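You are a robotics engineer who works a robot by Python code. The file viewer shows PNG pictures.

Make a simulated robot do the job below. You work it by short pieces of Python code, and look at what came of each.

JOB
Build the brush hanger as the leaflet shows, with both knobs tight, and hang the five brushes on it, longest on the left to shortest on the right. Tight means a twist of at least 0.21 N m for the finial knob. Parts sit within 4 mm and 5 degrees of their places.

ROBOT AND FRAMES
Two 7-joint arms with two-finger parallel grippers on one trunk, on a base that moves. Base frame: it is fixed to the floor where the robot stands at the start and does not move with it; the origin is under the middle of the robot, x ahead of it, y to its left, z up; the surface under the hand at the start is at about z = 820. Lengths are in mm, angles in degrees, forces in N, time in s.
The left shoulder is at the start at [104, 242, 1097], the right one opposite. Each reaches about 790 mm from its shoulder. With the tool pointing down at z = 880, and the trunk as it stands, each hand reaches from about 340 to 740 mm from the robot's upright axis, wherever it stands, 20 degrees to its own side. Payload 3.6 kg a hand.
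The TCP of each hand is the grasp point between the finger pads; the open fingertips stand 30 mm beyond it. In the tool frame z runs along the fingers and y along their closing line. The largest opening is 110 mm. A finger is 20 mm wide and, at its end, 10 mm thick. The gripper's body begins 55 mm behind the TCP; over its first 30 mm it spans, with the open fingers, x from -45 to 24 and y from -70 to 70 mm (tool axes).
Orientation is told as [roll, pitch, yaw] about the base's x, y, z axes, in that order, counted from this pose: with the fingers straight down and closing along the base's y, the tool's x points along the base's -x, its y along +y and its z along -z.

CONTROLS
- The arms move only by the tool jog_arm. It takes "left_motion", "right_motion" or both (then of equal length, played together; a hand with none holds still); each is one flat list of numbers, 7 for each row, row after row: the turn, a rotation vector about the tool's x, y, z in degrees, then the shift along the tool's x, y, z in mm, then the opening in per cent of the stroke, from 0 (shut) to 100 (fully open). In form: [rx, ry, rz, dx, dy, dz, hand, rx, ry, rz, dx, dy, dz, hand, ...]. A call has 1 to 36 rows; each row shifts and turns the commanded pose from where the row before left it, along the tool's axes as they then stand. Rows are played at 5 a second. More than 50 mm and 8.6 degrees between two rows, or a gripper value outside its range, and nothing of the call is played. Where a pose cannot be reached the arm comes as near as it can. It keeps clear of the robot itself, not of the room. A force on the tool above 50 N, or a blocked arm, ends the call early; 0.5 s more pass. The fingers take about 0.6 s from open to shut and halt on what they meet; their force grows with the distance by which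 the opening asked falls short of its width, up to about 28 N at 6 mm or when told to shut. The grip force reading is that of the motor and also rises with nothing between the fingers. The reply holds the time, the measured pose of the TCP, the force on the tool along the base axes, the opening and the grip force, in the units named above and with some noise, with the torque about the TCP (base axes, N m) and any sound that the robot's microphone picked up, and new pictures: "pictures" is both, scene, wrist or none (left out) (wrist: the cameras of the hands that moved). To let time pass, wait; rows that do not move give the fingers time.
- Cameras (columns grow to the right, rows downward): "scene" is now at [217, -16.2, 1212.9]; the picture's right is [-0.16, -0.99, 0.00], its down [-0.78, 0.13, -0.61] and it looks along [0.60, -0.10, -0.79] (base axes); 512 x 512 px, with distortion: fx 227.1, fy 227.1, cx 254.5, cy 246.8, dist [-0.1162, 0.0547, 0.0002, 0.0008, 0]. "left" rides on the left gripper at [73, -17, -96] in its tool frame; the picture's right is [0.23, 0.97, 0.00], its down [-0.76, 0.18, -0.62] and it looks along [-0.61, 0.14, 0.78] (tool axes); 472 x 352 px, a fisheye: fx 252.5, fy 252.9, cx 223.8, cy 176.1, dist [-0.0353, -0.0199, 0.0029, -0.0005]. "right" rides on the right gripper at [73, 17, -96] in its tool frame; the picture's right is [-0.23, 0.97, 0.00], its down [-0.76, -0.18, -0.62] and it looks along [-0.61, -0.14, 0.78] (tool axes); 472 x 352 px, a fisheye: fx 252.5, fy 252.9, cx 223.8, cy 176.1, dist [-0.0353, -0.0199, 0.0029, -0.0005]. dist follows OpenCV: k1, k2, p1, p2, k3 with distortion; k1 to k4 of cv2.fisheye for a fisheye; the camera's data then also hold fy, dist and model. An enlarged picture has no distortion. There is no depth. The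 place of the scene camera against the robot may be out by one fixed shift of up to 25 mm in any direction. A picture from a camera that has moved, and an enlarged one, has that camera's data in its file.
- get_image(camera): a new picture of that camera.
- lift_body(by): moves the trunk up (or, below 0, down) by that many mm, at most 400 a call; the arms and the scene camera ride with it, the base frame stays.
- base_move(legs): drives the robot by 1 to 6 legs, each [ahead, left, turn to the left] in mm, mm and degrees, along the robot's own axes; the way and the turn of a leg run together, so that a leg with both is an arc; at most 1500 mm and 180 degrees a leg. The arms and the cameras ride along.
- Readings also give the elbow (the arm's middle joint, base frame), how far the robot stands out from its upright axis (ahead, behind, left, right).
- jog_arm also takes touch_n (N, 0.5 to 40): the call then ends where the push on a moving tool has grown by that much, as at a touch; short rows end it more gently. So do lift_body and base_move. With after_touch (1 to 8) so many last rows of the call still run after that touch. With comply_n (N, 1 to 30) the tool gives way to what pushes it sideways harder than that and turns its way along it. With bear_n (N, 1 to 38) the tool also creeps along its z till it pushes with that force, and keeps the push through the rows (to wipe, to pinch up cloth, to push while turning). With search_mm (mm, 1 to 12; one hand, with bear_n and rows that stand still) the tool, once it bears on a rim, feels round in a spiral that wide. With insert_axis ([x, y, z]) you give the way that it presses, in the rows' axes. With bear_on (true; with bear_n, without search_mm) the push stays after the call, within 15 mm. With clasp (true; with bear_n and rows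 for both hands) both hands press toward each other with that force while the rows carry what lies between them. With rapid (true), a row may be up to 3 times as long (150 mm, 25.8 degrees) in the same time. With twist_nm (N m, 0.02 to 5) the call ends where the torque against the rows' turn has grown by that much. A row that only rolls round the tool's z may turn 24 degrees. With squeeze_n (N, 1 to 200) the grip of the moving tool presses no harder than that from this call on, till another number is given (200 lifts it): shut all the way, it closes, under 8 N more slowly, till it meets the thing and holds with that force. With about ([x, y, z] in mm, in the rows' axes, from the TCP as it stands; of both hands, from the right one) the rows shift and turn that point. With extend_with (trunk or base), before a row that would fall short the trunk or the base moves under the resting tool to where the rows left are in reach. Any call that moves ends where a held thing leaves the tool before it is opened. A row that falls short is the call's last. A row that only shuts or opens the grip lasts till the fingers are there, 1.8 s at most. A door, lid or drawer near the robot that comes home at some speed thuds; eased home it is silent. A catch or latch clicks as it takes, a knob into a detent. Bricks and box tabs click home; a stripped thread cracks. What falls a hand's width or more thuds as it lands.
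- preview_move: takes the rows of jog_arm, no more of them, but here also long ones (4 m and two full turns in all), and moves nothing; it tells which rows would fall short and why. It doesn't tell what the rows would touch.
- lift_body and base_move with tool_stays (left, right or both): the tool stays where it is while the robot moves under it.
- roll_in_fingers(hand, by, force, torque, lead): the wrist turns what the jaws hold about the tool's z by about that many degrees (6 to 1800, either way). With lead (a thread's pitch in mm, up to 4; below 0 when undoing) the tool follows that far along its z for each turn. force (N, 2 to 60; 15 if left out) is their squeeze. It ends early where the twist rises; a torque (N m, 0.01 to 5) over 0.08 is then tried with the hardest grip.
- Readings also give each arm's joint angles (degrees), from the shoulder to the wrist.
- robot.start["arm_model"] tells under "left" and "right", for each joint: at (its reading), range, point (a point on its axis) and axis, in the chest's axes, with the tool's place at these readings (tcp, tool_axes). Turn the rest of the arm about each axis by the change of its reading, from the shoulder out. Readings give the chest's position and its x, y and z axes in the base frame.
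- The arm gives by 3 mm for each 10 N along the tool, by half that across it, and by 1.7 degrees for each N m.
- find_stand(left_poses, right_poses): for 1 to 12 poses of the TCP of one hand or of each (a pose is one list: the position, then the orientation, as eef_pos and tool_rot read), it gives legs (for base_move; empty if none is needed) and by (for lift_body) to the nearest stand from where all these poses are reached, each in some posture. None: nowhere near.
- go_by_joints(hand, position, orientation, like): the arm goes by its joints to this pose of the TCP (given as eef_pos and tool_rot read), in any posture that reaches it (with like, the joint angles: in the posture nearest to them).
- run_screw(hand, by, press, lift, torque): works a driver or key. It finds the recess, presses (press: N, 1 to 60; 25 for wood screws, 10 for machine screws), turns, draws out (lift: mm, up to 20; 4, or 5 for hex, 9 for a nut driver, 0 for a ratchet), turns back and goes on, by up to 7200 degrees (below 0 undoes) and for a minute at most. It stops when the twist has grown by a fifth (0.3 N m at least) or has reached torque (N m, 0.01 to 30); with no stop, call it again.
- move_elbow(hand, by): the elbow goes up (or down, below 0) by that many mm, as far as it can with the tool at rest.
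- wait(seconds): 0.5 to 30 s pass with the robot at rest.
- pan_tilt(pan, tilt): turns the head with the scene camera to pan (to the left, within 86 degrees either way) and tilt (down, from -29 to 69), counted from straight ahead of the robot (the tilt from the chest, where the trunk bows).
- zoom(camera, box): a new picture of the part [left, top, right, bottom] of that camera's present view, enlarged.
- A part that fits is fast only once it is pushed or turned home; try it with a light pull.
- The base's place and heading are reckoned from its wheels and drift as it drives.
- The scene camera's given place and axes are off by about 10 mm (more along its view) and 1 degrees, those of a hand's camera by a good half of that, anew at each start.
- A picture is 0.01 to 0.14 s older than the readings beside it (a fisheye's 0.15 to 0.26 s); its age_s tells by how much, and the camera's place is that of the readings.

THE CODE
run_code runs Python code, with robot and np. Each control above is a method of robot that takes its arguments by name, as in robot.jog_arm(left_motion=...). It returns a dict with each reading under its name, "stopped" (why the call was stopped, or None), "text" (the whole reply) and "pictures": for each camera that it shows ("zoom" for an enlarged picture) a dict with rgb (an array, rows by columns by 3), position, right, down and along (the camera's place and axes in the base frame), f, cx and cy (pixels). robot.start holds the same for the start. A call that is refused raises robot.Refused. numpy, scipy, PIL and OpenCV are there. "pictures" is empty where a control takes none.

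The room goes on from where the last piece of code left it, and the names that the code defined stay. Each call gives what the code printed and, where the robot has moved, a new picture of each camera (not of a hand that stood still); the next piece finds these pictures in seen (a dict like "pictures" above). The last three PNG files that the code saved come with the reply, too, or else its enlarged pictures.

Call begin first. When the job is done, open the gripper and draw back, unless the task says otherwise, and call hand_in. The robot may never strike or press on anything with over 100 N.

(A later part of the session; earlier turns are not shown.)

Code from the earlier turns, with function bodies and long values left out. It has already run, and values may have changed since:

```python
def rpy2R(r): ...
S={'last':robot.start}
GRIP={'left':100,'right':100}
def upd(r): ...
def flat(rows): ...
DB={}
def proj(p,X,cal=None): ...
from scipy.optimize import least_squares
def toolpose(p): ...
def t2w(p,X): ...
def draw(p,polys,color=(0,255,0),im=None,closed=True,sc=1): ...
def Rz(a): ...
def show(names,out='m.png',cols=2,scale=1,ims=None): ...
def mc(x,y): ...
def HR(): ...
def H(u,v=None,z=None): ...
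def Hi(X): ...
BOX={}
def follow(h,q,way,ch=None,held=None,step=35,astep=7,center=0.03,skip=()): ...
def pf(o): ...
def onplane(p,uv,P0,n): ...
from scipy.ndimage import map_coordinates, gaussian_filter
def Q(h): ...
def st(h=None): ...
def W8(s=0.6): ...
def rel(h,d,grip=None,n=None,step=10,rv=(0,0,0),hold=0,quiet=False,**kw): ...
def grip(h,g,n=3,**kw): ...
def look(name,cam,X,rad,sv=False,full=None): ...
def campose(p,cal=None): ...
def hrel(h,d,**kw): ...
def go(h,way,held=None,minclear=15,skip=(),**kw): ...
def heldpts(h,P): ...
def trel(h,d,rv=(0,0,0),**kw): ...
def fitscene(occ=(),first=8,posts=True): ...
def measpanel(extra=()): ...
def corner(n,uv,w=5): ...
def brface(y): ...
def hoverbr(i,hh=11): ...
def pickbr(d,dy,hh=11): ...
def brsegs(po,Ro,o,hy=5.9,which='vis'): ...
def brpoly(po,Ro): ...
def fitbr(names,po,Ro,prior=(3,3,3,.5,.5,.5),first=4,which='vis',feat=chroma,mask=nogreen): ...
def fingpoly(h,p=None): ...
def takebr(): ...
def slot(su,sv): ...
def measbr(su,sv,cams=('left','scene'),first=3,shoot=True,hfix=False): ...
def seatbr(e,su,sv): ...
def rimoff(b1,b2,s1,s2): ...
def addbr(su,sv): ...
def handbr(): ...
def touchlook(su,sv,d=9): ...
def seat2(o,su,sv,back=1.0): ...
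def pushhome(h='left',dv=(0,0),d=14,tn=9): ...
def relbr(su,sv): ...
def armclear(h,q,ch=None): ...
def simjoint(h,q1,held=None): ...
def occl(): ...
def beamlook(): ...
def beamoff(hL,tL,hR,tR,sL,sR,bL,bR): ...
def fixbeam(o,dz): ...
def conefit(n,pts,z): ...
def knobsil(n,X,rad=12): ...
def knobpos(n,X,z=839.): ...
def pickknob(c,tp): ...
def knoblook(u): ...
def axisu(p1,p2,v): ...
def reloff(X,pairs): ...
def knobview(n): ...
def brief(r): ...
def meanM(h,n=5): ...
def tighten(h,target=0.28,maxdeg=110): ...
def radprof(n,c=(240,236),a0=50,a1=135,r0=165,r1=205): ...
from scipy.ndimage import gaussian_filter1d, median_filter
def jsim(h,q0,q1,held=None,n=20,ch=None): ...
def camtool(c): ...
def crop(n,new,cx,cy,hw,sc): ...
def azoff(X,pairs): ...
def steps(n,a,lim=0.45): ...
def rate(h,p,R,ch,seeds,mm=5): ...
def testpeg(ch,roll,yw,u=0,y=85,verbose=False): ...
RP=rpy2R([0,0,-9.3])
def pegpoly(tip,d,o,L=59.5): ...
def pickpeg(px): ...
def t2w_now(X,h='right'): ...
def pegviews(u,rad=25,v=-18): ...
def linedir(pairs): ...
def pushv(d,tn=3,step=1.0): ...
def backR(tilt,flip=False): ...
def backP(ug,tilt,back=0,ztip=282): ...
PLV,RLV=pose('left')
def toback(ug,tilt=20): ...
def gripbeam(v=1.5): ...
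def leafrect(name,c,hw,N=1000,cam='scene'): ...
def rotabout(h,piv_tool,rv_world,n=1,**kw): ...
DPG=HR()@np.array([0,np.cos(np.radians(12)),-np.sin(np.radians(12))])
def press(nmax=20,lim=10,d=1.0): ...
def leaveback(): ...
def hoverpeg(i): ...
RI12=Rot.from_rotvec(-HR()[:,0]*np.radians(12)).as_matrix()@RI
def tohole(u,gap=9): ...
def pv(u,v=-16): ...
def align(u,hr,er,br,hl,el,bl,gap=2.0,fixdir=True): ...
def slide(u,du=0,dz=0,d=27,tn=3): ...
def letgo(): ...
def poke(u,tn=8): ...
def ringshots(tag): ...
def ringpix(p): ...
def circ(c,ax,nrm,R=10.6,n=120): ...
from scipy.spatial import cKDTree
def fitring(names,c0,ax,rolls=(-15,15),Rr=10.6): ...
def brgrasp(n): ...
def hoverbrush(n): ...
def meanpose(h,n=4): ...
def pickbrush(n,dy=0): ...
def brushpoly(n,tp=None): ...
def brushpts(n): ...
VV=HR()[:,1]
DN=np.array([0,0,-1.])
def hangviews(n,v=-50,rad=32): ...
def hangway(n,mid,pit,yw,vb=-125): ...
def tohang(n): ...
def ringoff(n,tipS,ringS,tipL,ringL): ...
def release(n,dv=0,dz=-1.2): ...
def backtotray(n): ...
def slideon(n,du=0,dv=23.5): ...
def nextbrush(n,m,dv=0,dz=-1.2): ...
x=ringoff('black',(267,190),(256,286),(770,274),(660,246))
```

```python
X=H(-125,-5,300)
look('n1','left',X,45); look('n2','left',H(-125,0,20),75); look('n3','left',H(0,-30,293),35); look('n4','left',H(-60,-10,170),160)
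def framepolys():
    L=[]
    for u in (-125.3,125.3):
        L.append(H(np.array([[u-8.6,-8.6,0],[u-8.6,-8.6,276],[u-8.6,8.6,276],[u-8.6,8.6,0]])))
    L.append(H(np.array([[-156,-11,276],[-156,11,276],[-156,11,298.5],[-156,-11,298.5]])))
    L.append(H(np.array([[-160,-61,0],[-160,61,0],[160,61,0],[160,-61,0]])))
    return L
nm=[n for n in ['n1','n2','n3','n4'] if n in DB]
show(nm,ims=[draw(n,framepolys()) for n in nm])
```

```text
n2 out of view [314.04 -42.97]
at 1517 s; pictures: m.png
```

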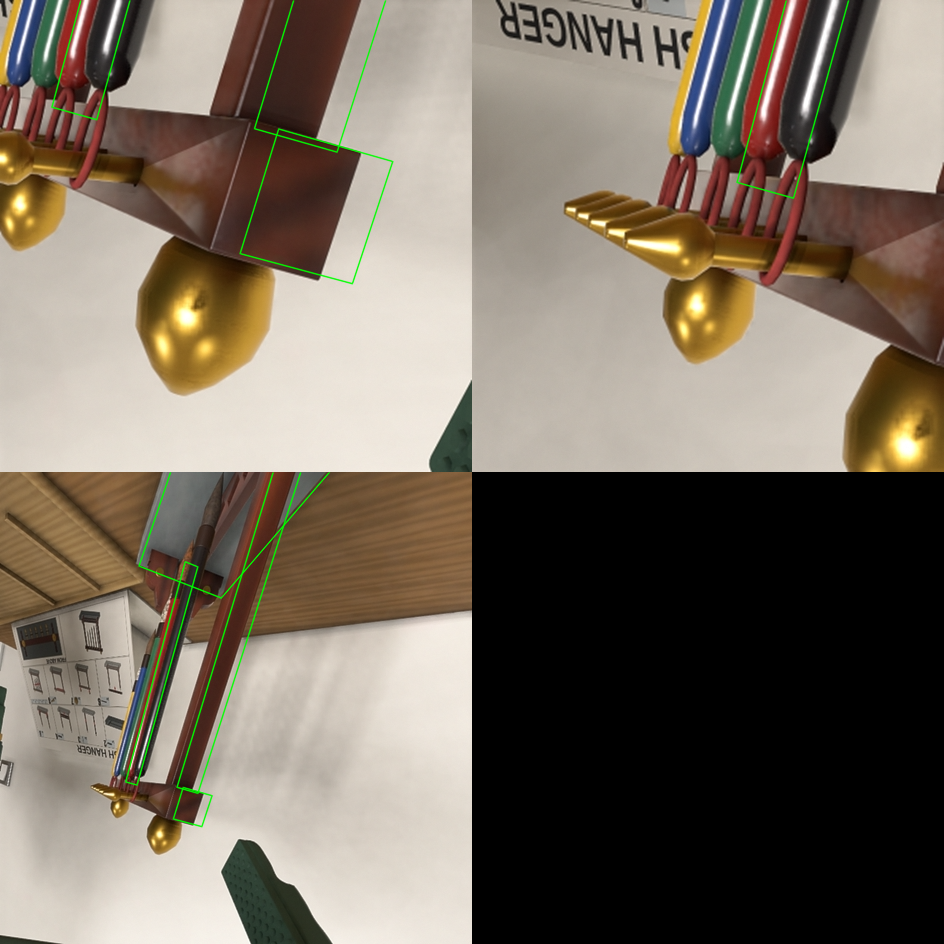

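```python
def leanv(n=None):
    """v of the beam's left end (front/back edge mean) by matching the end face's silhouette edge"""
    p=look(n or '_lv','left',H(-156,0,287),32); return p
def backedge(p):
    # scan along v at several heights on the end plane for the dark->bright step of the beam's back edge
    vs=np.arange(-2,24,.05); out=[]
    g=p['rgb'].astype(float).mean(2)
    for z in (282,286,290,294):
        uv=proj(p,H(np.c_[np.full(len(vs),-156.),vs,np.full(len(vs),z)])); pr=map_coordinates(g,[uv[:,1],uv[:,0]],order=1)
        dg=gaussian_filter1d(pr,4,order=1); out.append(vs[dg.argmax()]-11)
    return round(float(np.median(out)),2)
def LV(): return backedge(leanv())
print('now',LV())
tip=H(4.5,-60,298)
go('right',[(np.array([590,-10,1060]),rpy2R([0,-42,10])),(tip-DPG*(30+50),RI12),(tip-DPG*(30+12),RI12)],grip=0,minclear=8)
W8(); print('lean',LV()); look('l','left',H(0,-50,293),30); look('s','scene',H(0,-50,293),30); show(['s','l'])
```

```text
now -6.12
plan clear (102.9, 'hand-peg42') marg 7
right [ 548.5  256.  1157.6] rot [ -0.9 -78.   27.1] F [0.4, 0.3, -0.6] M [-0.02, 0.03, 0.02] open 0.0 gf 21.9 q [  69   17  -85  122   24 -107  112]
lean -6.15
at 1522 s; pictures: scene, right, m.png
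```

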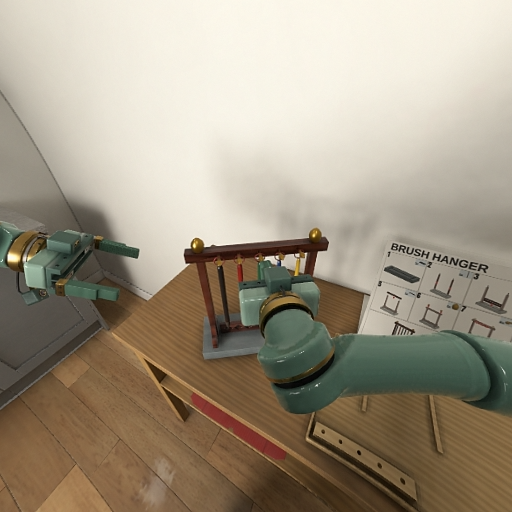

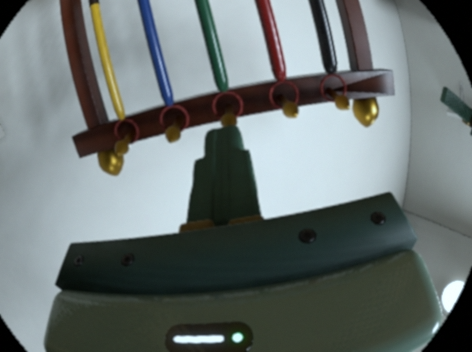

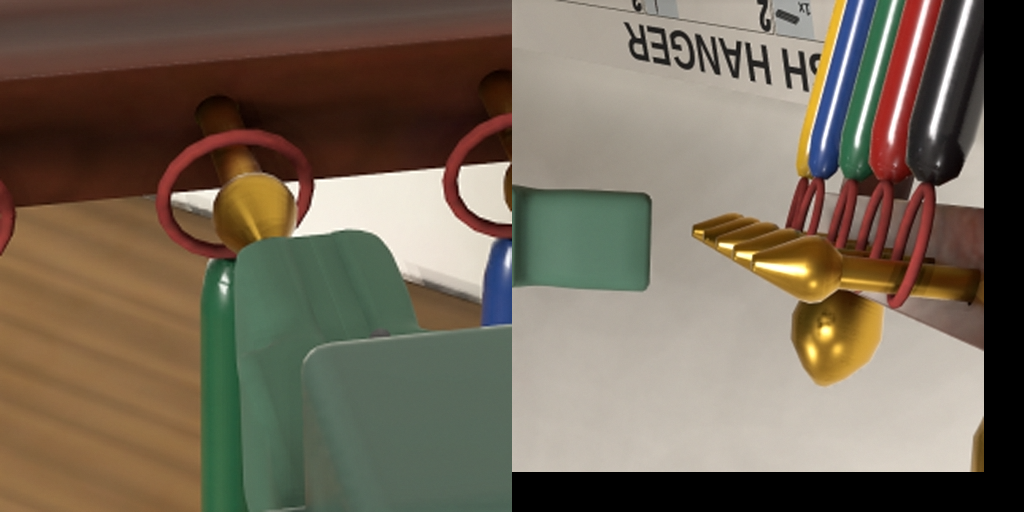

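```python
hrel('right',[0,13,0],step=3,touch_n=2.5,quiet=True)
log=[]
for i in range(11):
    r=hrel('right',[0,1.5,0],n=2,quiet=True); b=W8(.5); F=float((np.array(b['right_mean force'])@HR())[1]); log.append((LV(),round(F,1)))
    if F<-1.3: break
print('in',log); look('l1','left',H(0,-30,293),35); log=[]
for i in range(11):
    r=hrel('right',[0,-1.5,0],n=2,quiet=True); b=W8(.5); F=float((np.array(b['right_mean force'])@HR())[1]); log.append((LV(),round(F,1)))
print('out',log); look('l2','left',H(0,-30,293),35); show(['l1','l2'])
```

```text
in [(-6.07, 0.4), (-5.35, -0.3), (-3.05, 0.1), (-2.8, 0.1), (-1.55, 0.0), (-0.15, -0.7), (1.18, -0.3), (2.55, -0.4), (3.7, -1.1), (5.7, -2.0)]
out [(5.4, -1.6), (4.25, -0.9), (2.68, -0.4), (1.3, -0.3), (-0.02, -0.6), (-1.3, -0.3), (-2.37, 0.2), (-2.32, -0.1), (-2.35, -0.0), (-2.35, 0.0), (-2.35, 0.3)]
at 1549 s; pictures: scene, right, m.png
```

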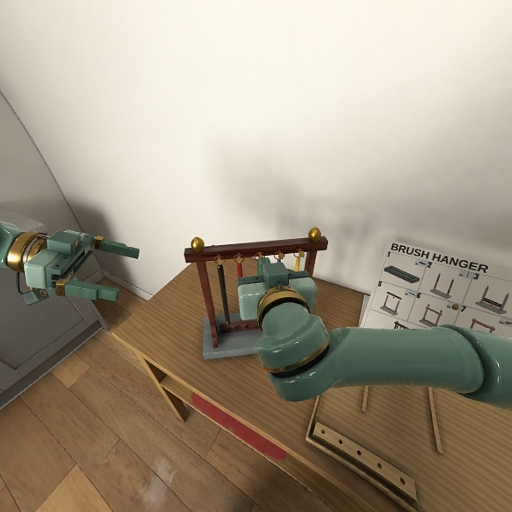

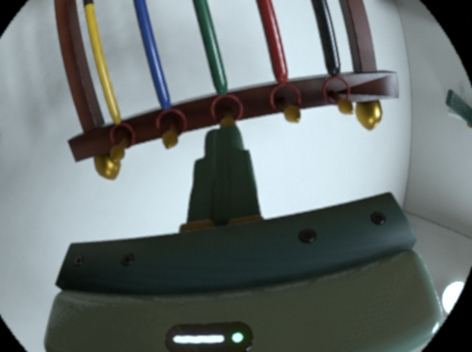

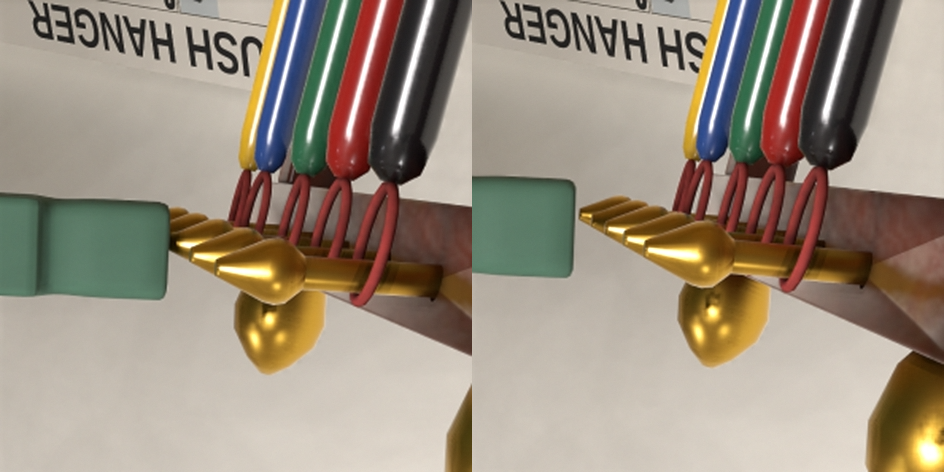

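```python
hrel('right',[0,-40,0],step=8,quiet=True)
log=[LV()]
for i in range(4): W8(15); log.append(LV())
print(log)
look('l2','left',H(0,-30,293),35); look('s','scene',H(0,-10,170),185); show(['l2','s'])
```

```text
[-2.55, -2.3, -2.3, -2.3, -2.3]
at 1610 s; pictures: scene, right, m.png
```

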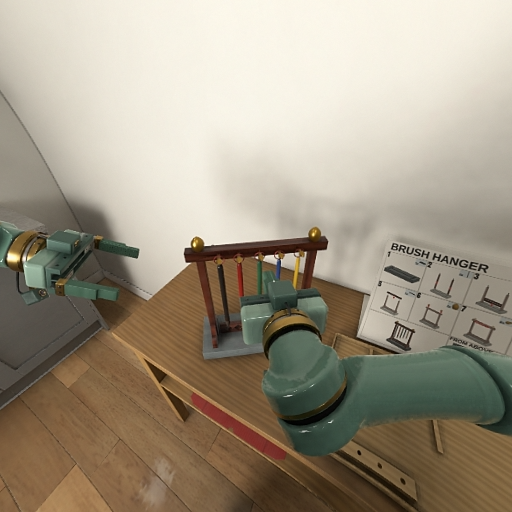

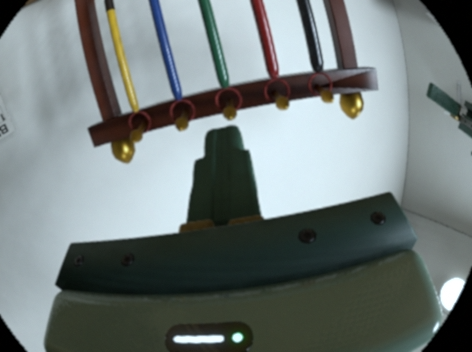

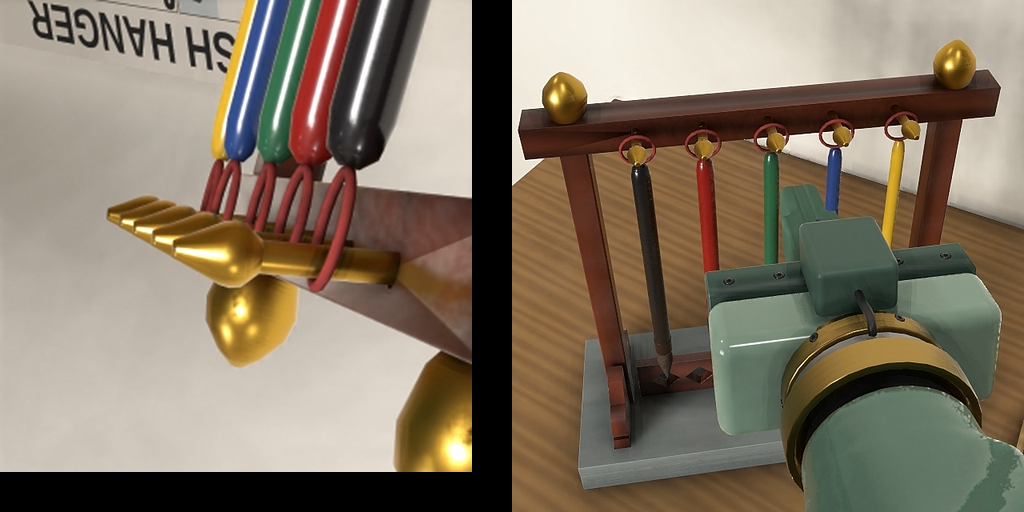

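```python
go('right',[(np.array([590,-10,1060]),rpy2R([0,-42,10])),(np.array([540,-100,1060]),RP)])
KL=H(-125.3,-2,335); RKL=rpy2R([0,0,-63.7])
way=[(H(-230,-40,430),backR(45)),(KL+[0,0,75],RKL),(KL+[0,0,42],RKL)]
pf(follow('left',Q('left'),way))
```

```text
plan clear (117.0, 'hand-peg84') marg 8
right [ 540.2  -99.4 1061.1] rot [-0.2  0.3 -9.5] F [0.3, 0.0, 0.0] M [0.0, -0.06, 0.01] open 0.0 gf 21.5 q [  76   66  -74  117  120 -113  106]
    q [  73.   60.  -35.  100.  147. -109.    4.] marg 15 err 0.0 dq 15 clear 169.9 hand-knobL
    q [ 107.   29.  -79.   75.  151. -141.   29.] marg 13 err 0.0 dq 6 clear 131.0 hand-knobL
    q [ 102.   30.  -78.   78.  145. -137.   28.] marg 19 err 0.0 dq 6 clear 98.0 hand-knobL
at 1614 s; pictures: scene, right
```

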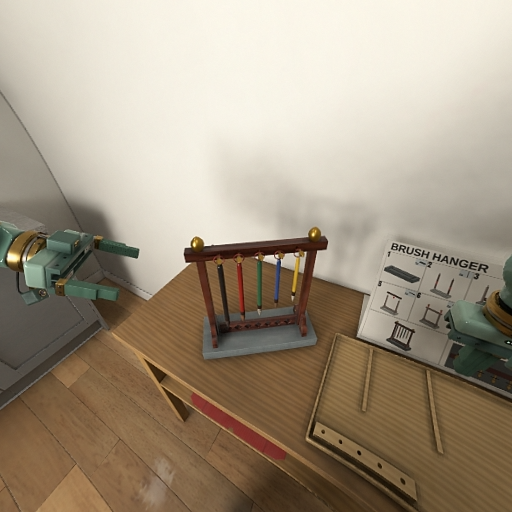

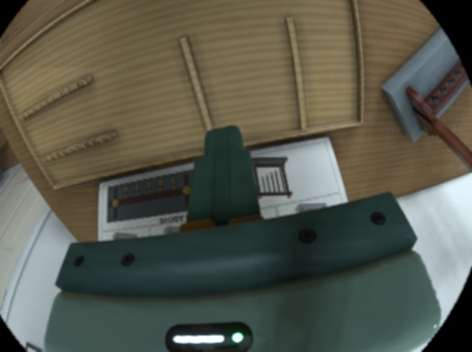

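```python
go('left',way,grip=42)
def kv(n,h='left'):
    W8(); look(n,h,H(-125.3,-2,313),24); z=toolpose(DB[n])[0][2]-H(0,0,312.5)[2]; return draw(n,[t2w(n,[[0,0,z-20],[0,0,z+20]]),t2w(n,[[0,0,z]])])
i1=kv('a'); rel('left',[0,0,0],rv=(0,0,80)); i2=kv('b'); show(['a','b'],ims=[i1,i2])
```

```text
plan clear (98.0, 'hand-knobL') marg 13
left [ 576.8  416.9 1228. ] rot [  0.   -0.1 -63.9] F [-0.3, -0.4, -0.3] M [-0.04, 0.01, -0.01] open 46.4 gf 0.1 q [ 100   30  -76   79  144 -138   28]
left [ 577.5  417.6 1227.9] rot [-0.2 -0.1 16.1] F [0.1, 0.4, 0.2] M [-0.01, -0.01, 0.02] open 46.4 gf 0.0 q [ 112   31  -95   79  145 -119   94]
at 1623 s; pictures: scene, left, m.png
```

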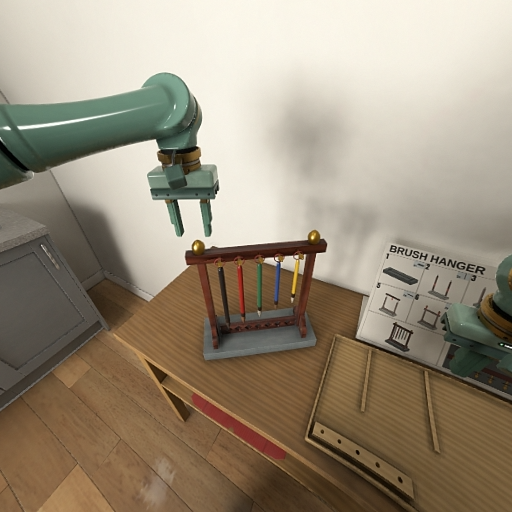

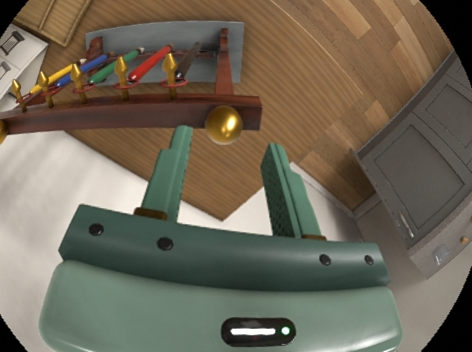

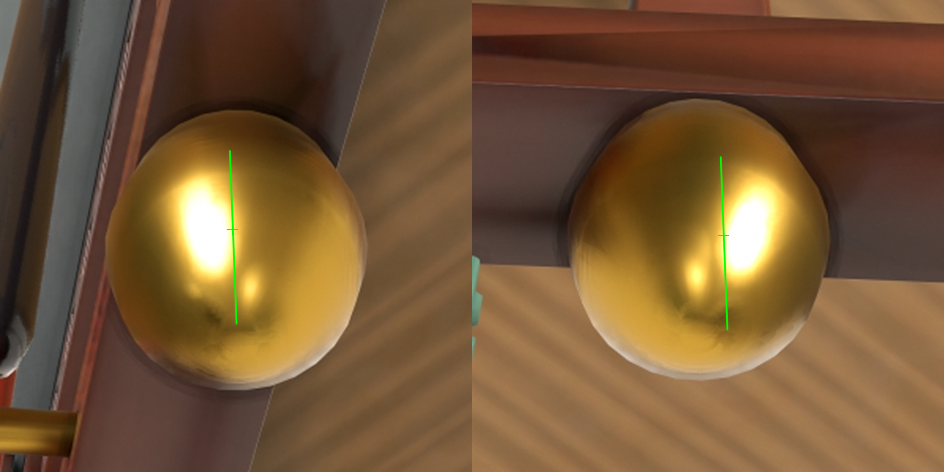

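```python
hrel('left',[2.5,0.5,0],n=1,quiet=True)
r=rel('left',[0,0,-41.5],step=5,touch_n=3); assert not r['stopped']
i1=kv('a'); rel('left',[0,0,0],rv=(0,0,-65)); i2=kv('b'); look('s','scene',H(-125,0,315),35); show(['a','b','s'],ims=[i1,i2,DB['s']['rgb']],cols=3)
```

```text
left [ 577.5  414.9 1187.1] rot [-0.2 -0.1 16. ] F [0.0, 0.2, 0.5] M [-0.01, 0.02, 0.0] open 46.4 gf 0.1 q [ 107   32  -95   82  138 -114   93]
left [ 578.9  415.  1188.2] rot [ -0.4   0.2 -48.8] F [0.5, -0.3, 0.0] M [0.02, 0.04, 0.02] open 46.4 gf 0.0 q [  97   31  -80   81  137 -128   37]
at 1630 s; pictures: scene, left, m.png
```

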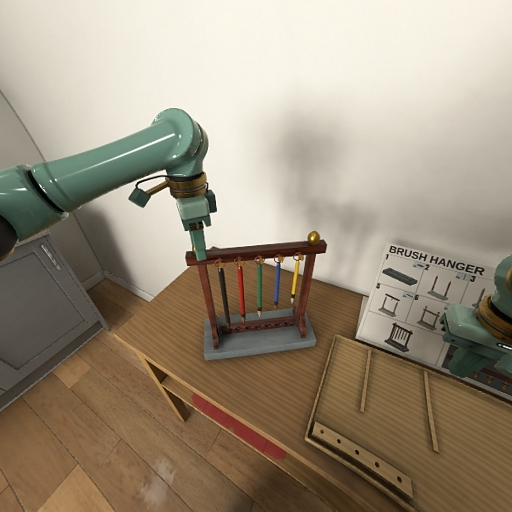

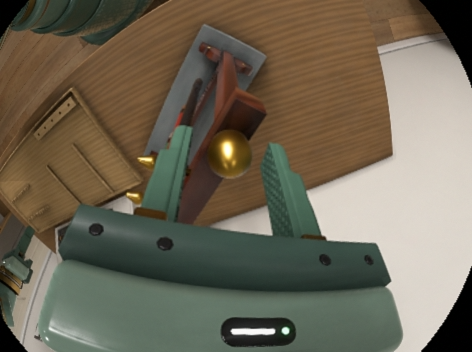

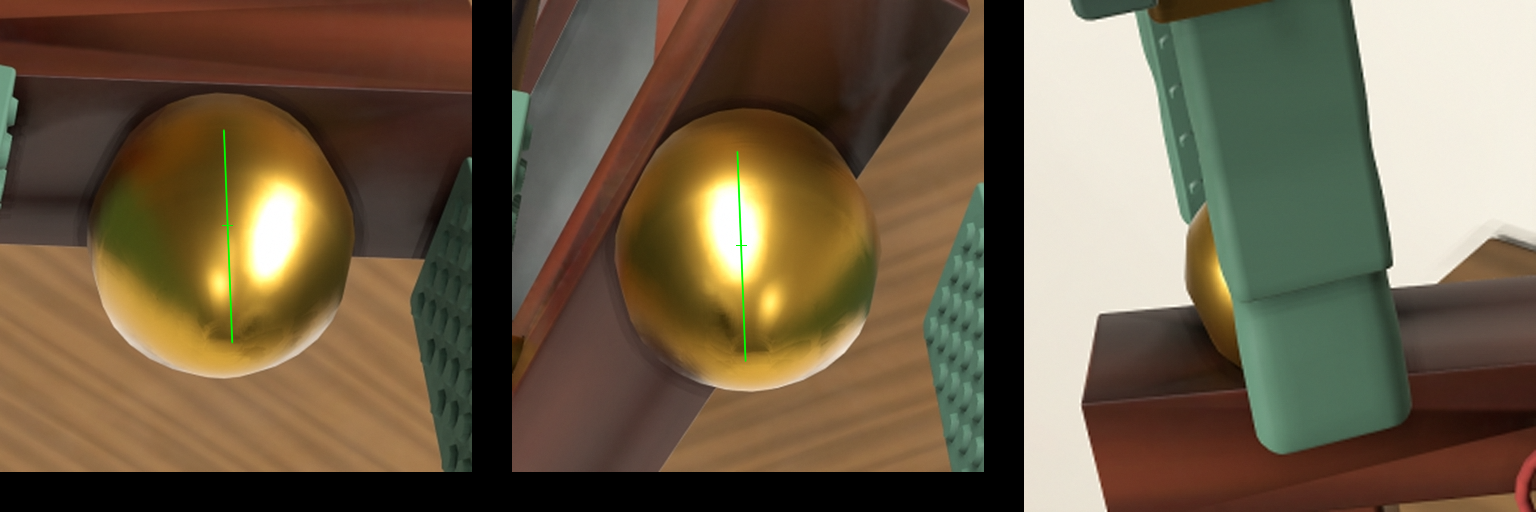

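```python
trel('left',[0,0.7,1.5],n=1)
grip('left',29); m0L=meanM('left',4); grip('left',0,squeeze_n=5); grip('left',0,squeeze_n=200); print(m0L,meanM('left',2),S['last']['left_mean force'])
def stepsL(n,a,lim=0.36):
    log=[]; hi=0
    for i in range(n):
        r=upd(robot.jog_arm(left_motion=flat([[0,0,a,0,0,0,0]])))
        ex=[l for l in r['text'].split('\n') if 'sound' in l or 'crack' in l or 'heard' in l]
        m=round(r['left_moment'][2]-m0L[2],2); log.append((float(m),r['left_opening'])); hi+=m>0.3
        if ex or m>lim or r['stopped'] or hi>=3: print(ex,r['stopped']); break
    print(log); st('left')
stepsL(24,1.5)
```

```text
left [ 577.2  415.1 1185.2] rot [ -0.3   0.2 -48.6] F [-0.1, 0.7, 0.6] M [-0.02, 0.0, -0.01] open 46.4 gf 0.2 q [  97   32  -80   81  136 -128   37]
left [ 576.9  414.7 1185.7] rot [ -0.3   0.2 -48.6] F [-0.9, 0.0, -0.5] M [0.02, -0.02, 0.02] open 31.5 gf 0.1 q [  97   32  -80   81  137 -128   37]
left [ 577.2  415.2 1185.4] rot [ -0.1   0.1 -48.7] F [0.1, 0.3, 2.8] M [0.02, 0.02, 0.01] open 27.5 gf 5.3 q [  97   32  -80   81  136 -128   37]
left [ 576.7  415.  1185.4] rot [  0.    0.1 -48.7] F [0.6, -0.1, 2.0] M [0.03, -0.05, -0.01] open 26.7 gf 26.2 q [  97   32  -80   81  136 -128   37]
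[ 0.01  0.01 -0.01] [ 0.03 -0.04 -0.01] [0.06, 0.65, 1.52]
[] None
[(0.16, 27.0), (0.16, 27.0), (0.12, 26.9), (0.15, 26.9), (0.09, 26.6), (0.09, 26.6), (0.04, 26.5), (0.06, 26.4), (0.14, 26.3), (0.08, 26.0), (0.11, 26.0), (0.23, 26.0), (0.27, 26.0), (0.35, 26.1), (0.26, 26.1), (0.32, 26.2), (0.35, 26.3)]
left [ 579.5  414.5 1185.4] rot [ -0.3   0.3 -73.6] F [-0.7, -0.2, 1.4] M [0.04, 0.03, 0.34] open 26.3 gf 25.1 q [  94   31  -75   81  136 -133   15]
at 1644 s; pictures: scene, left
```

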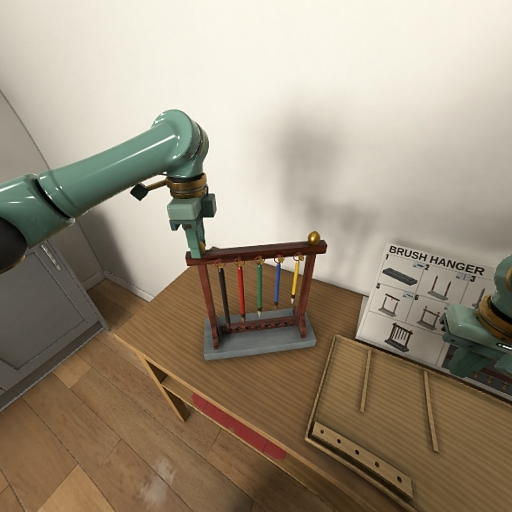

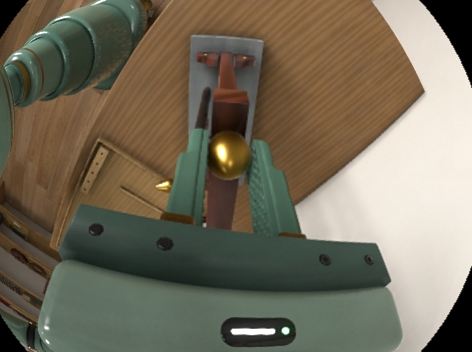

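```python
upd(robot.jog_arm(left_motion=flat([[0,0,-1.2,0,0,0,0]]*2))); W8(1); print(S['last']['left_moment'])
upd(robot.jog_arm(left_motion=flat([[0]*6+[g] for g in (26,26,29,29,34,42,42)]))); GRIP['left']=42; W8(1)
rel('left',[0,0,75],step=10,quiet=True)
go('left',[(H(-230,-40,430),backR(45)),(PLV,RLV)],grip=100); W8(2)
print('lean',LV()); look('n3','left',H(0,-30,293),35); look('n4','left',H(-60,-10,170),160)
show(['n3','n4'],ims=[draw(n,framepolys()) for n in ['n3','n4']])
```

```text
[0.0, 0.08, 0.0]
    q [  81.   65.  -50.  100.  148. -100.   -4.] marg 16 err 0.0 dq 6 clear 132.7 hand-knobL
    q [ 41.  82. -40. 105. 164. -68. -53.] marg 0 err 3.3 dq 14 clear 169.6 hand-knobL
Traceback (most recent call last):
  File "code264", line 5, in <module>
    go('left',[(H(-230,-40,430),backR(45)),(PLV,RLV)],grip=100); W8(2)
    ~~^^^^^^^^^^^^^^^^^^^^^^^^^^^^^^^^^^^^^^^^^^^^^^^^^^^^^^^^^
  File "code57", line 20, in go
    if min(a[4][0] for a in o)<minclear or max(a[2] for a in o)>2: pf(o); raise RuntimeError('plan')
                                                                          ^^^^^^^^^^^^^^^^^^^^^^^^^^
RuntimeError: plan
at 1651 s; pictures: scene, left
```

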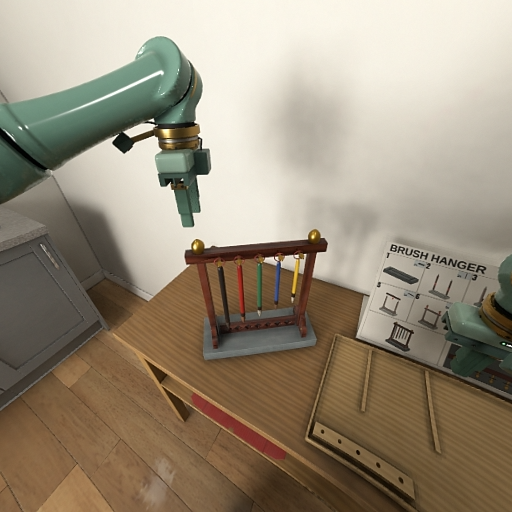

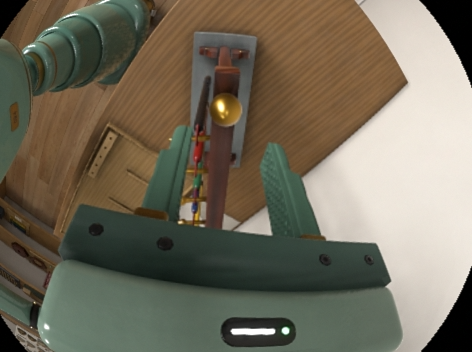

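```python
go('left',[(H(-230,-40,430),backR(45))],grip=100)
r=upd(robot.move_elbow(hand='left',by=-70)); st('left')
go('left',[(PLV,RLV)]); W8(2)
print('lean',LV()); look('n3','left',H(0,-30,293),35); look('n4','left',H(-60,-10,170),160)
show(['n3','n4'],ims=[draw(n,framepolys()) for n in ['n3','n4']])
```

```text
plan clear (132.7, 'hand-knobL') marg 16
left [ 499.5  494.5 1281.1] rot [ -0.2 -45.4 -63.6] F [0.2, -0.5, 0.0] M [-0.01, 0.03, 0.0] open 110.1 gf 0.1 q [  78   64  -45  100  148 -102   -3]
left [ 499.8  494.7 1280.7] rot [ -0.2 -45.3 -63.7] F [0.3, -0.6, -0.6] M [0.01, 0.03, -0.03] open 110.1 gf 0.1 q [  62   48  -15  100  148 -129   18]
plan clear (169.3, 'hand-knobL') marg 19
left [ 454.8  523.  1172. ] rot [ -8.5 -66.4 -55.2] F [-0.6, -0.3, -0.3] M [-0.01, -0.02, -0.01] open 110.1 gf 0.0 q [  23   38   18  106  145 -121   -2]
lean -4.2
at 1657 s; pictures: scene, left, m.png
```

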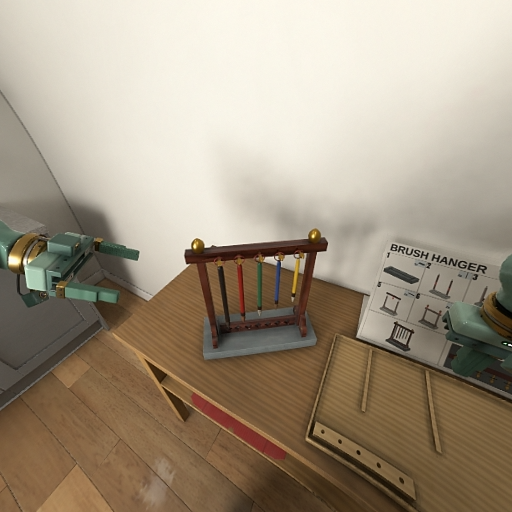

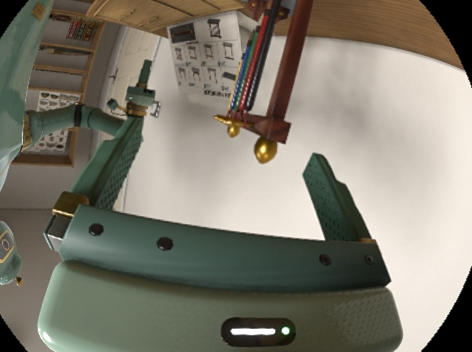

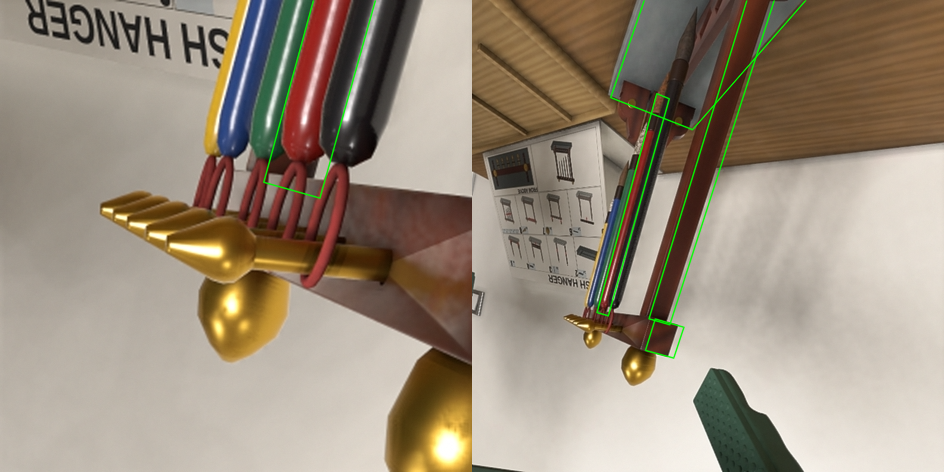

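```python
tip=H(4.5,-58,298)
go('right',[(np.array([590,-10,1060]),rpy2R([0,-42,10])),(tip-DPG*(30+50),RI12),(tip-DPG*(30+12),RI12)],grip=0,minclear=8)
W8(); l0=LV(); hrel('right',[0,8,0],step=3,touch_n=2.5,quiet=True)
log=[]
for i in range(16):
    r=hrel('right',[0,1.5,0],n=2,quiet=True); b=W8(.5); F=float((np.array(b['right_mean force'])@HR())[1]); log.append((LV(),round(F,1)))
    if F<-1.5 and log[-1][0]>l0+6: break
print(l0,'in',log); look('l1','left',H(0,-30,293),35); log=[]
for i in range(14):
    r=hrel('right',[0,-1.0,0],n=2,quiet=True); b=W8(.5); log.append(LV())
print('out',log); hrel('right',[0,-40,0],step=8,quiet=True); W8(10); print(LV()); look('l2','left',H(0,-30,293),35); show(['l1','l2'])
```

```text
plan clear (101.0, 'hand-peg42') marg 8
right [ 550.5  257.3 1156.5] rot [  0.3 -78.   26. ] F [-0.6, 0.0, 0.1] M [0.0, 0.01, 0.04] open 0.0 gf 21.8 q [  68   17  -85  121   23 -105  112]
-4.6 in [(-4.35, 0.4), (-4.45, -0.3), (-4.3, -0.4), (-4.37, -0.3), (-3.6, -0.4), (-2.77, 0.1), (-1.15, -0.2), (-0.07, -0.5), (1.1, -0.6), (2.5, -0.6), (3.45, -1.0), (4.78, -2.0)]
out [4.5, 3.53, 2.73, 1.9, 0.7, 0.18, -1.25, -2.42, -2.87, -3.25, -3.15, -3.25, -3.3, -3.25]
-3.2
at 1705 s; pictures: scene, right, m.png
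```

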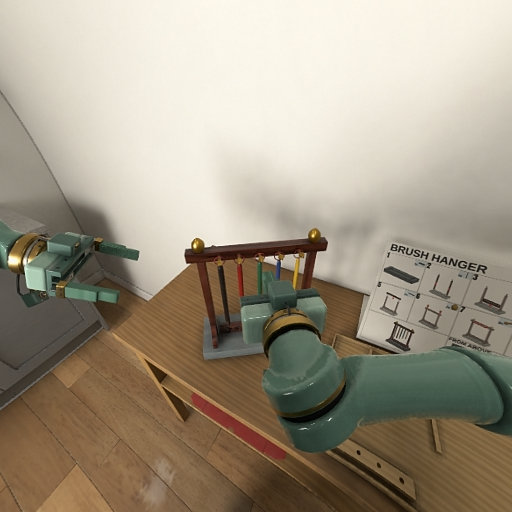

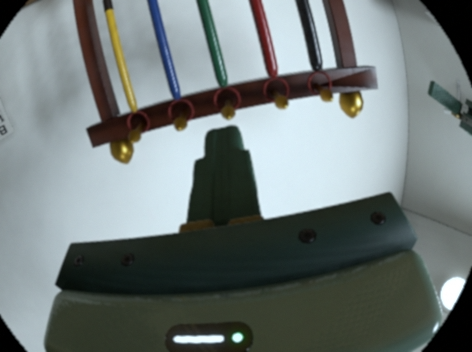

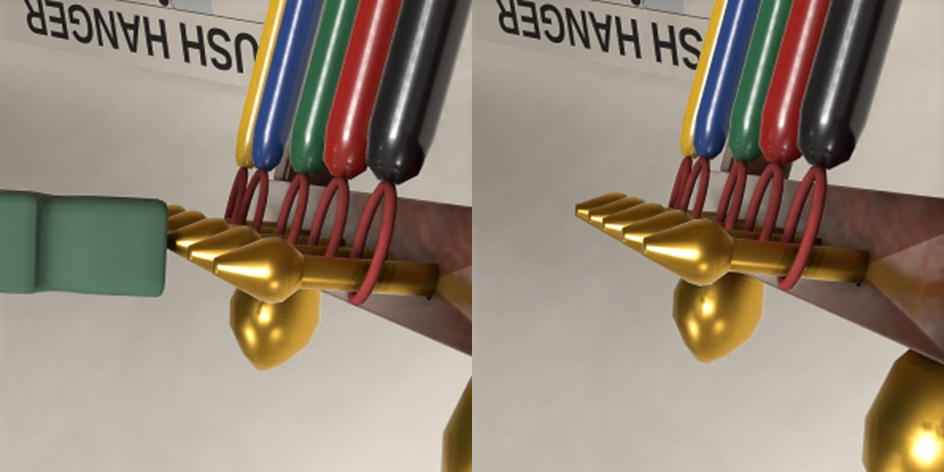

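```python
a,b=[onplane(*mc(*p),H(-83,0,0),HR()[:,0]) for p in [(644,244),(866,268)]]
a=Hi(np.array(a).reshape(-1)[:3]); b=Hi(np.array(b).reshape(-1)[:3]); print('peg5 tip',a,'entry',b,'slope',np.degrees(np.arctan2(a[2]-b[2],b[1]-a[1])))
go('right',[(np.array([590,-10,1060]),rpy2R([0,-42,10])),(np.array([500,-60,1080]),RP)],grip=100)
W8(5); print('lean',LV())
fitscene(first=8)
look('f1','scene',H(-110,-10,25),60); look('f2','scene',H(110,-10,25),60); look('f3','scene',H(-80,-20,290),75); look('f4','scene',H(80,-20,290),75)
def nominal():
    L=[]
    for u in (-84,-42,0,42,84):
        L.append(H(np.array([[u,-11,290.7],[u,-50.8,299.2]])))
        L.append(circ(H(u,-25.2,287.3),DN,VV,10.4,40))
    return L
show(['f1','f2','f3','f4'],'m.png',ims=[DB['f1']['rgb'],DB['f2']['rgb'],draw('f3',nominal(),closed=False),draw('f4',nominal(),closed=False)])
```

```text
peg5 tip [-83.  -53.2 295.5] entry [-83.   -12.75 289.17] slope 8.892733020209352
plan clear (116.9, 'hand-peg84') marg 9
right [ 499.4  -60.  1080.7] rot [-0.1  0.1 -8.9] F [0.6, 0.0, -0.1] M [0.0, -0.01, -0.01] open 109.7 gf 0.1 q [  80   64  -77  126  123 -115  118]
lean -3.15
fit [-0.06  0.01  0.02 -0.01 -0.02 -0.02] n [133, 131, 57, 56] med 0.04
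scene cal [12.57 -0.36  9.01  0.04 -0.31  0.64]
at 1715 s; pictures: scene, right, rl.png, m.png
```

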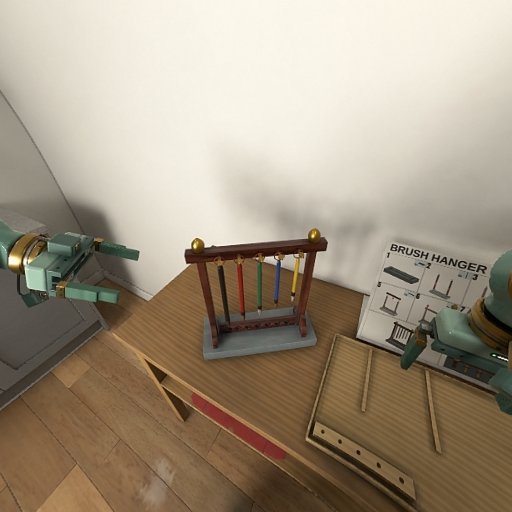

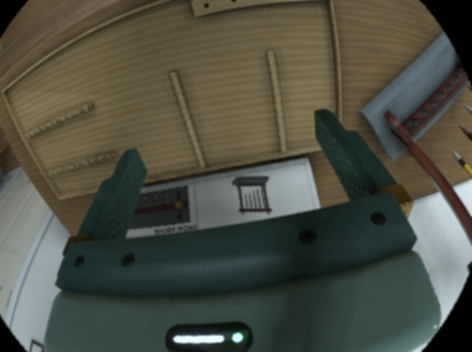

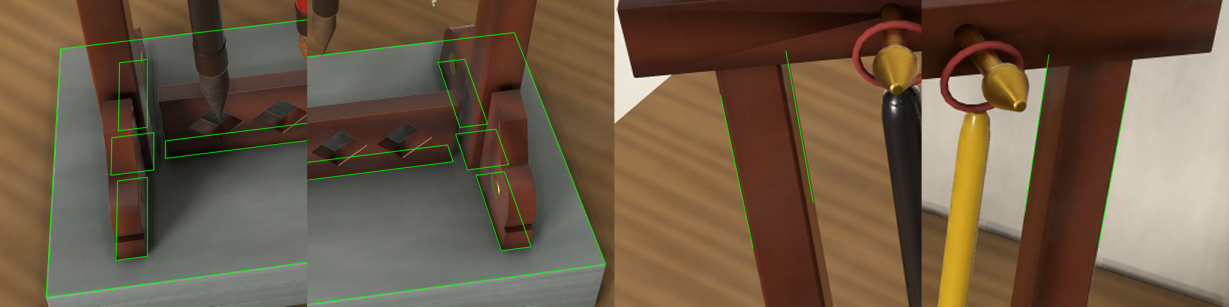

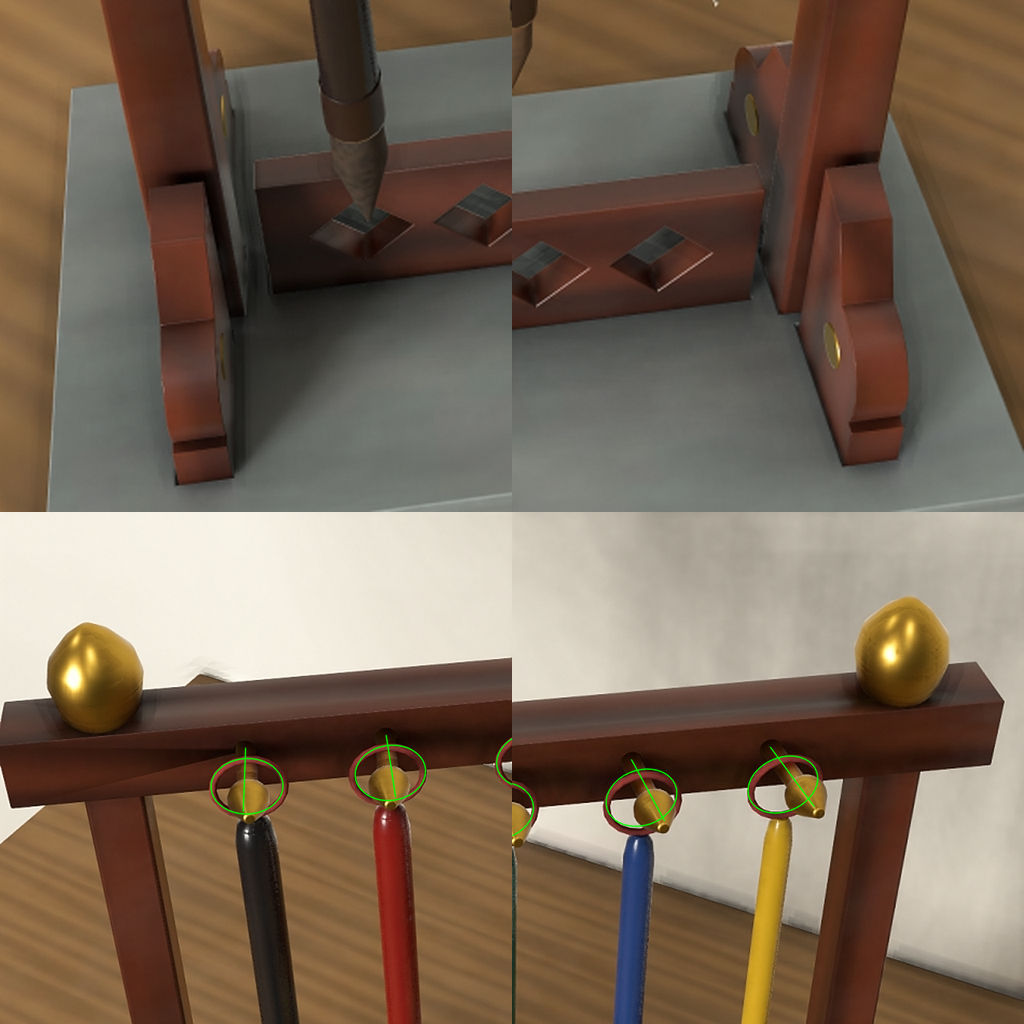

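```python
US=(-84,-42,0,42,84)
for u in US: look('g%d'%u,'scene',H(u,-31,294),17)
show(['g%d'%u for u in US],cols=3)
```

```text
at 1715 s; pictures: m.png
```

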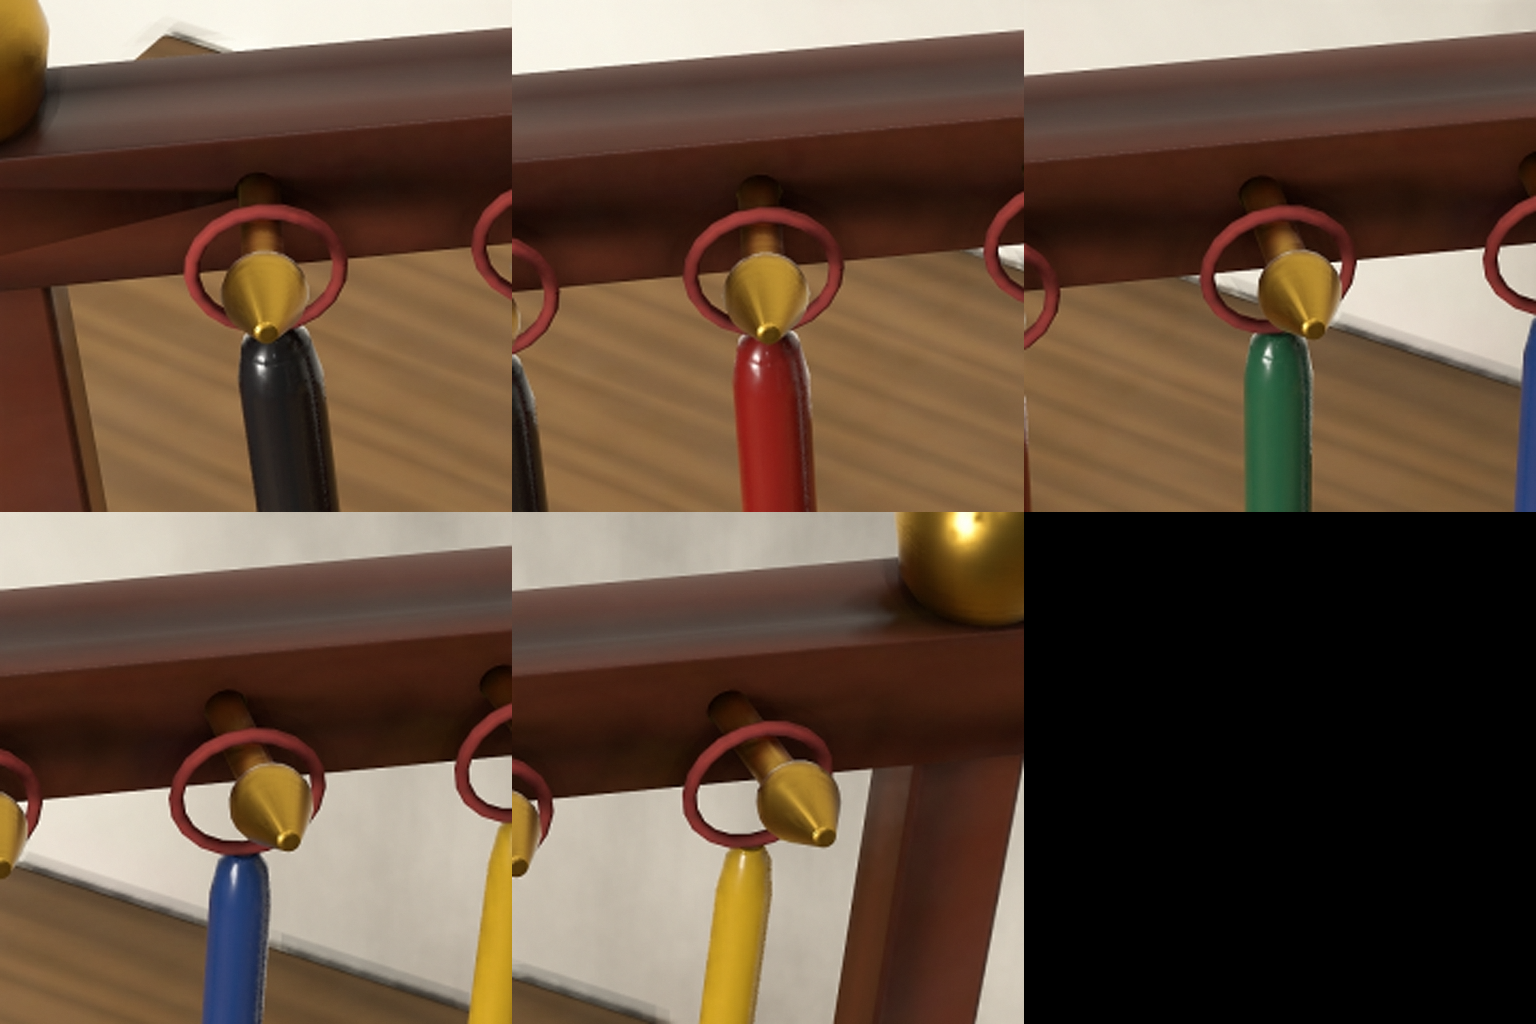

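```python
ent=[(258,190),(760,192),(1259,193),(227,707),(728,708)]; tps=[(266,333),(768,333),(1314,329),(288,841),(824,837)]
def onv(px,v): return Hi(np.array(onplane(*mc(*px),H(0,v,0),VV)).reshape(-1)[:3])
for u,e,t in zip(US,ent,tps):
    a=onv(e,-11.5); b=onv(t,-11.5-40.2); d=b-a; side=np.degrees(np.arctan2(d[0],-d[1])); sl=np.degrees(np.arctan2(d[2],-d[1]))
    print(u,a.round(1),b.round(1),'side %.1f slope %.1f total off %.1f'%(side,sl,np.hypot(side,12-sl)))
```

```text
-84 [-84.  -11.5 290.4] [-82.5 -51.7 297. ] side 2.1 slope 9.3 total off 3.4
-42 [-41.9 -11.5 290.4] [-43.6 -51.7 297.2] side -2.4 slope 9.5 total off 3.5
0 [ -0.1 -11.5 290.5] [  1.5 -51.7 297.1] side 2.3 slope 9.3 total off 3.5
42 [ 42.3 -11.5 290.5] [ 41.7 -51.7 297.1] side -0.9 slope 9.4 total off 2.8
84 [ 84.1 -11.5 290.4] [ 85.4 -51.7 297.1] side 1.9 slope 9.5 total off 3.2
at 1715 s; pictures: none, as the robot has not moved
```

```python
ims=[]
for u,n in zip(US,['black','red','green','blue','yellow']):
    p=DB['g%d'%u]; im=p['rgb'].astype(float); r_,g_,b_=im[...,0],im[...,1],im[...,2]
    m=(r_>1.9*g_)&(r_>95)&(b_>0.85*g_); ys,xs=np.nonzero(m); P=np.c_[xs,ys].astype(float)
    c0=H(u,-25.7,286.5); s_=p['f']/np.linalg.norm(c0-campose(p)[0])
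    dd=cKDTree(proj(p,circ(c0,DN,VV,10.4,300))).query(P)[0]/s_; jj=np.linalg.norm(P-proj(p,c0+DN*17)[0],axis=1)/s_
    P=P[(dd<2.6)&(jj>8)]
    mod=lambda x: circ(c0+HR()@[x[0],x[1],0],DN,Rz(x[2])@VV,10.4,500)
    sol=least_squares(lambda x:cKDTree(proj(p,mod(x))).query(P)[0]/s_,[0,0,0.],loss='soft_l1',f_scale=.6,x_scale=[1,1,5],jac='3-point')
    print(n,len(P),'du,dv,yaw',sol.x.round(1)); ims.append(draw('g%d'%u,[mod(sol.x)]))
look('w1','scene',H(0,-10,170),185); W8(0.7); look('w2','scene',H(0,-10,170),185)
print('diff',np.percentile(np.abs(DB['w1']['rgb'].astype(float)-DB['w2']['rgb']).mean(2),[50,99,99.9]))
show(list(range(6)),ims=ims+[DB['w2']['rgb']],cols=3)
```

```text
black 3300 du,dv,yaw [0.4 0.7 2.1]
red 3127 du,dv,yaw [-0.9  0.5 -0.2]
green 2579 du,dv,yaw [0.4 0.8 2.4]
blue 2372 du,dv,yaw [-0.2 -1.3 -1.3]
yellow 2224 du,dv,yaw [0.6 0.3 4.8]
diff [ 0.67  3.33 10.  ]
at 1715 s; pictures: scene, m.png
```

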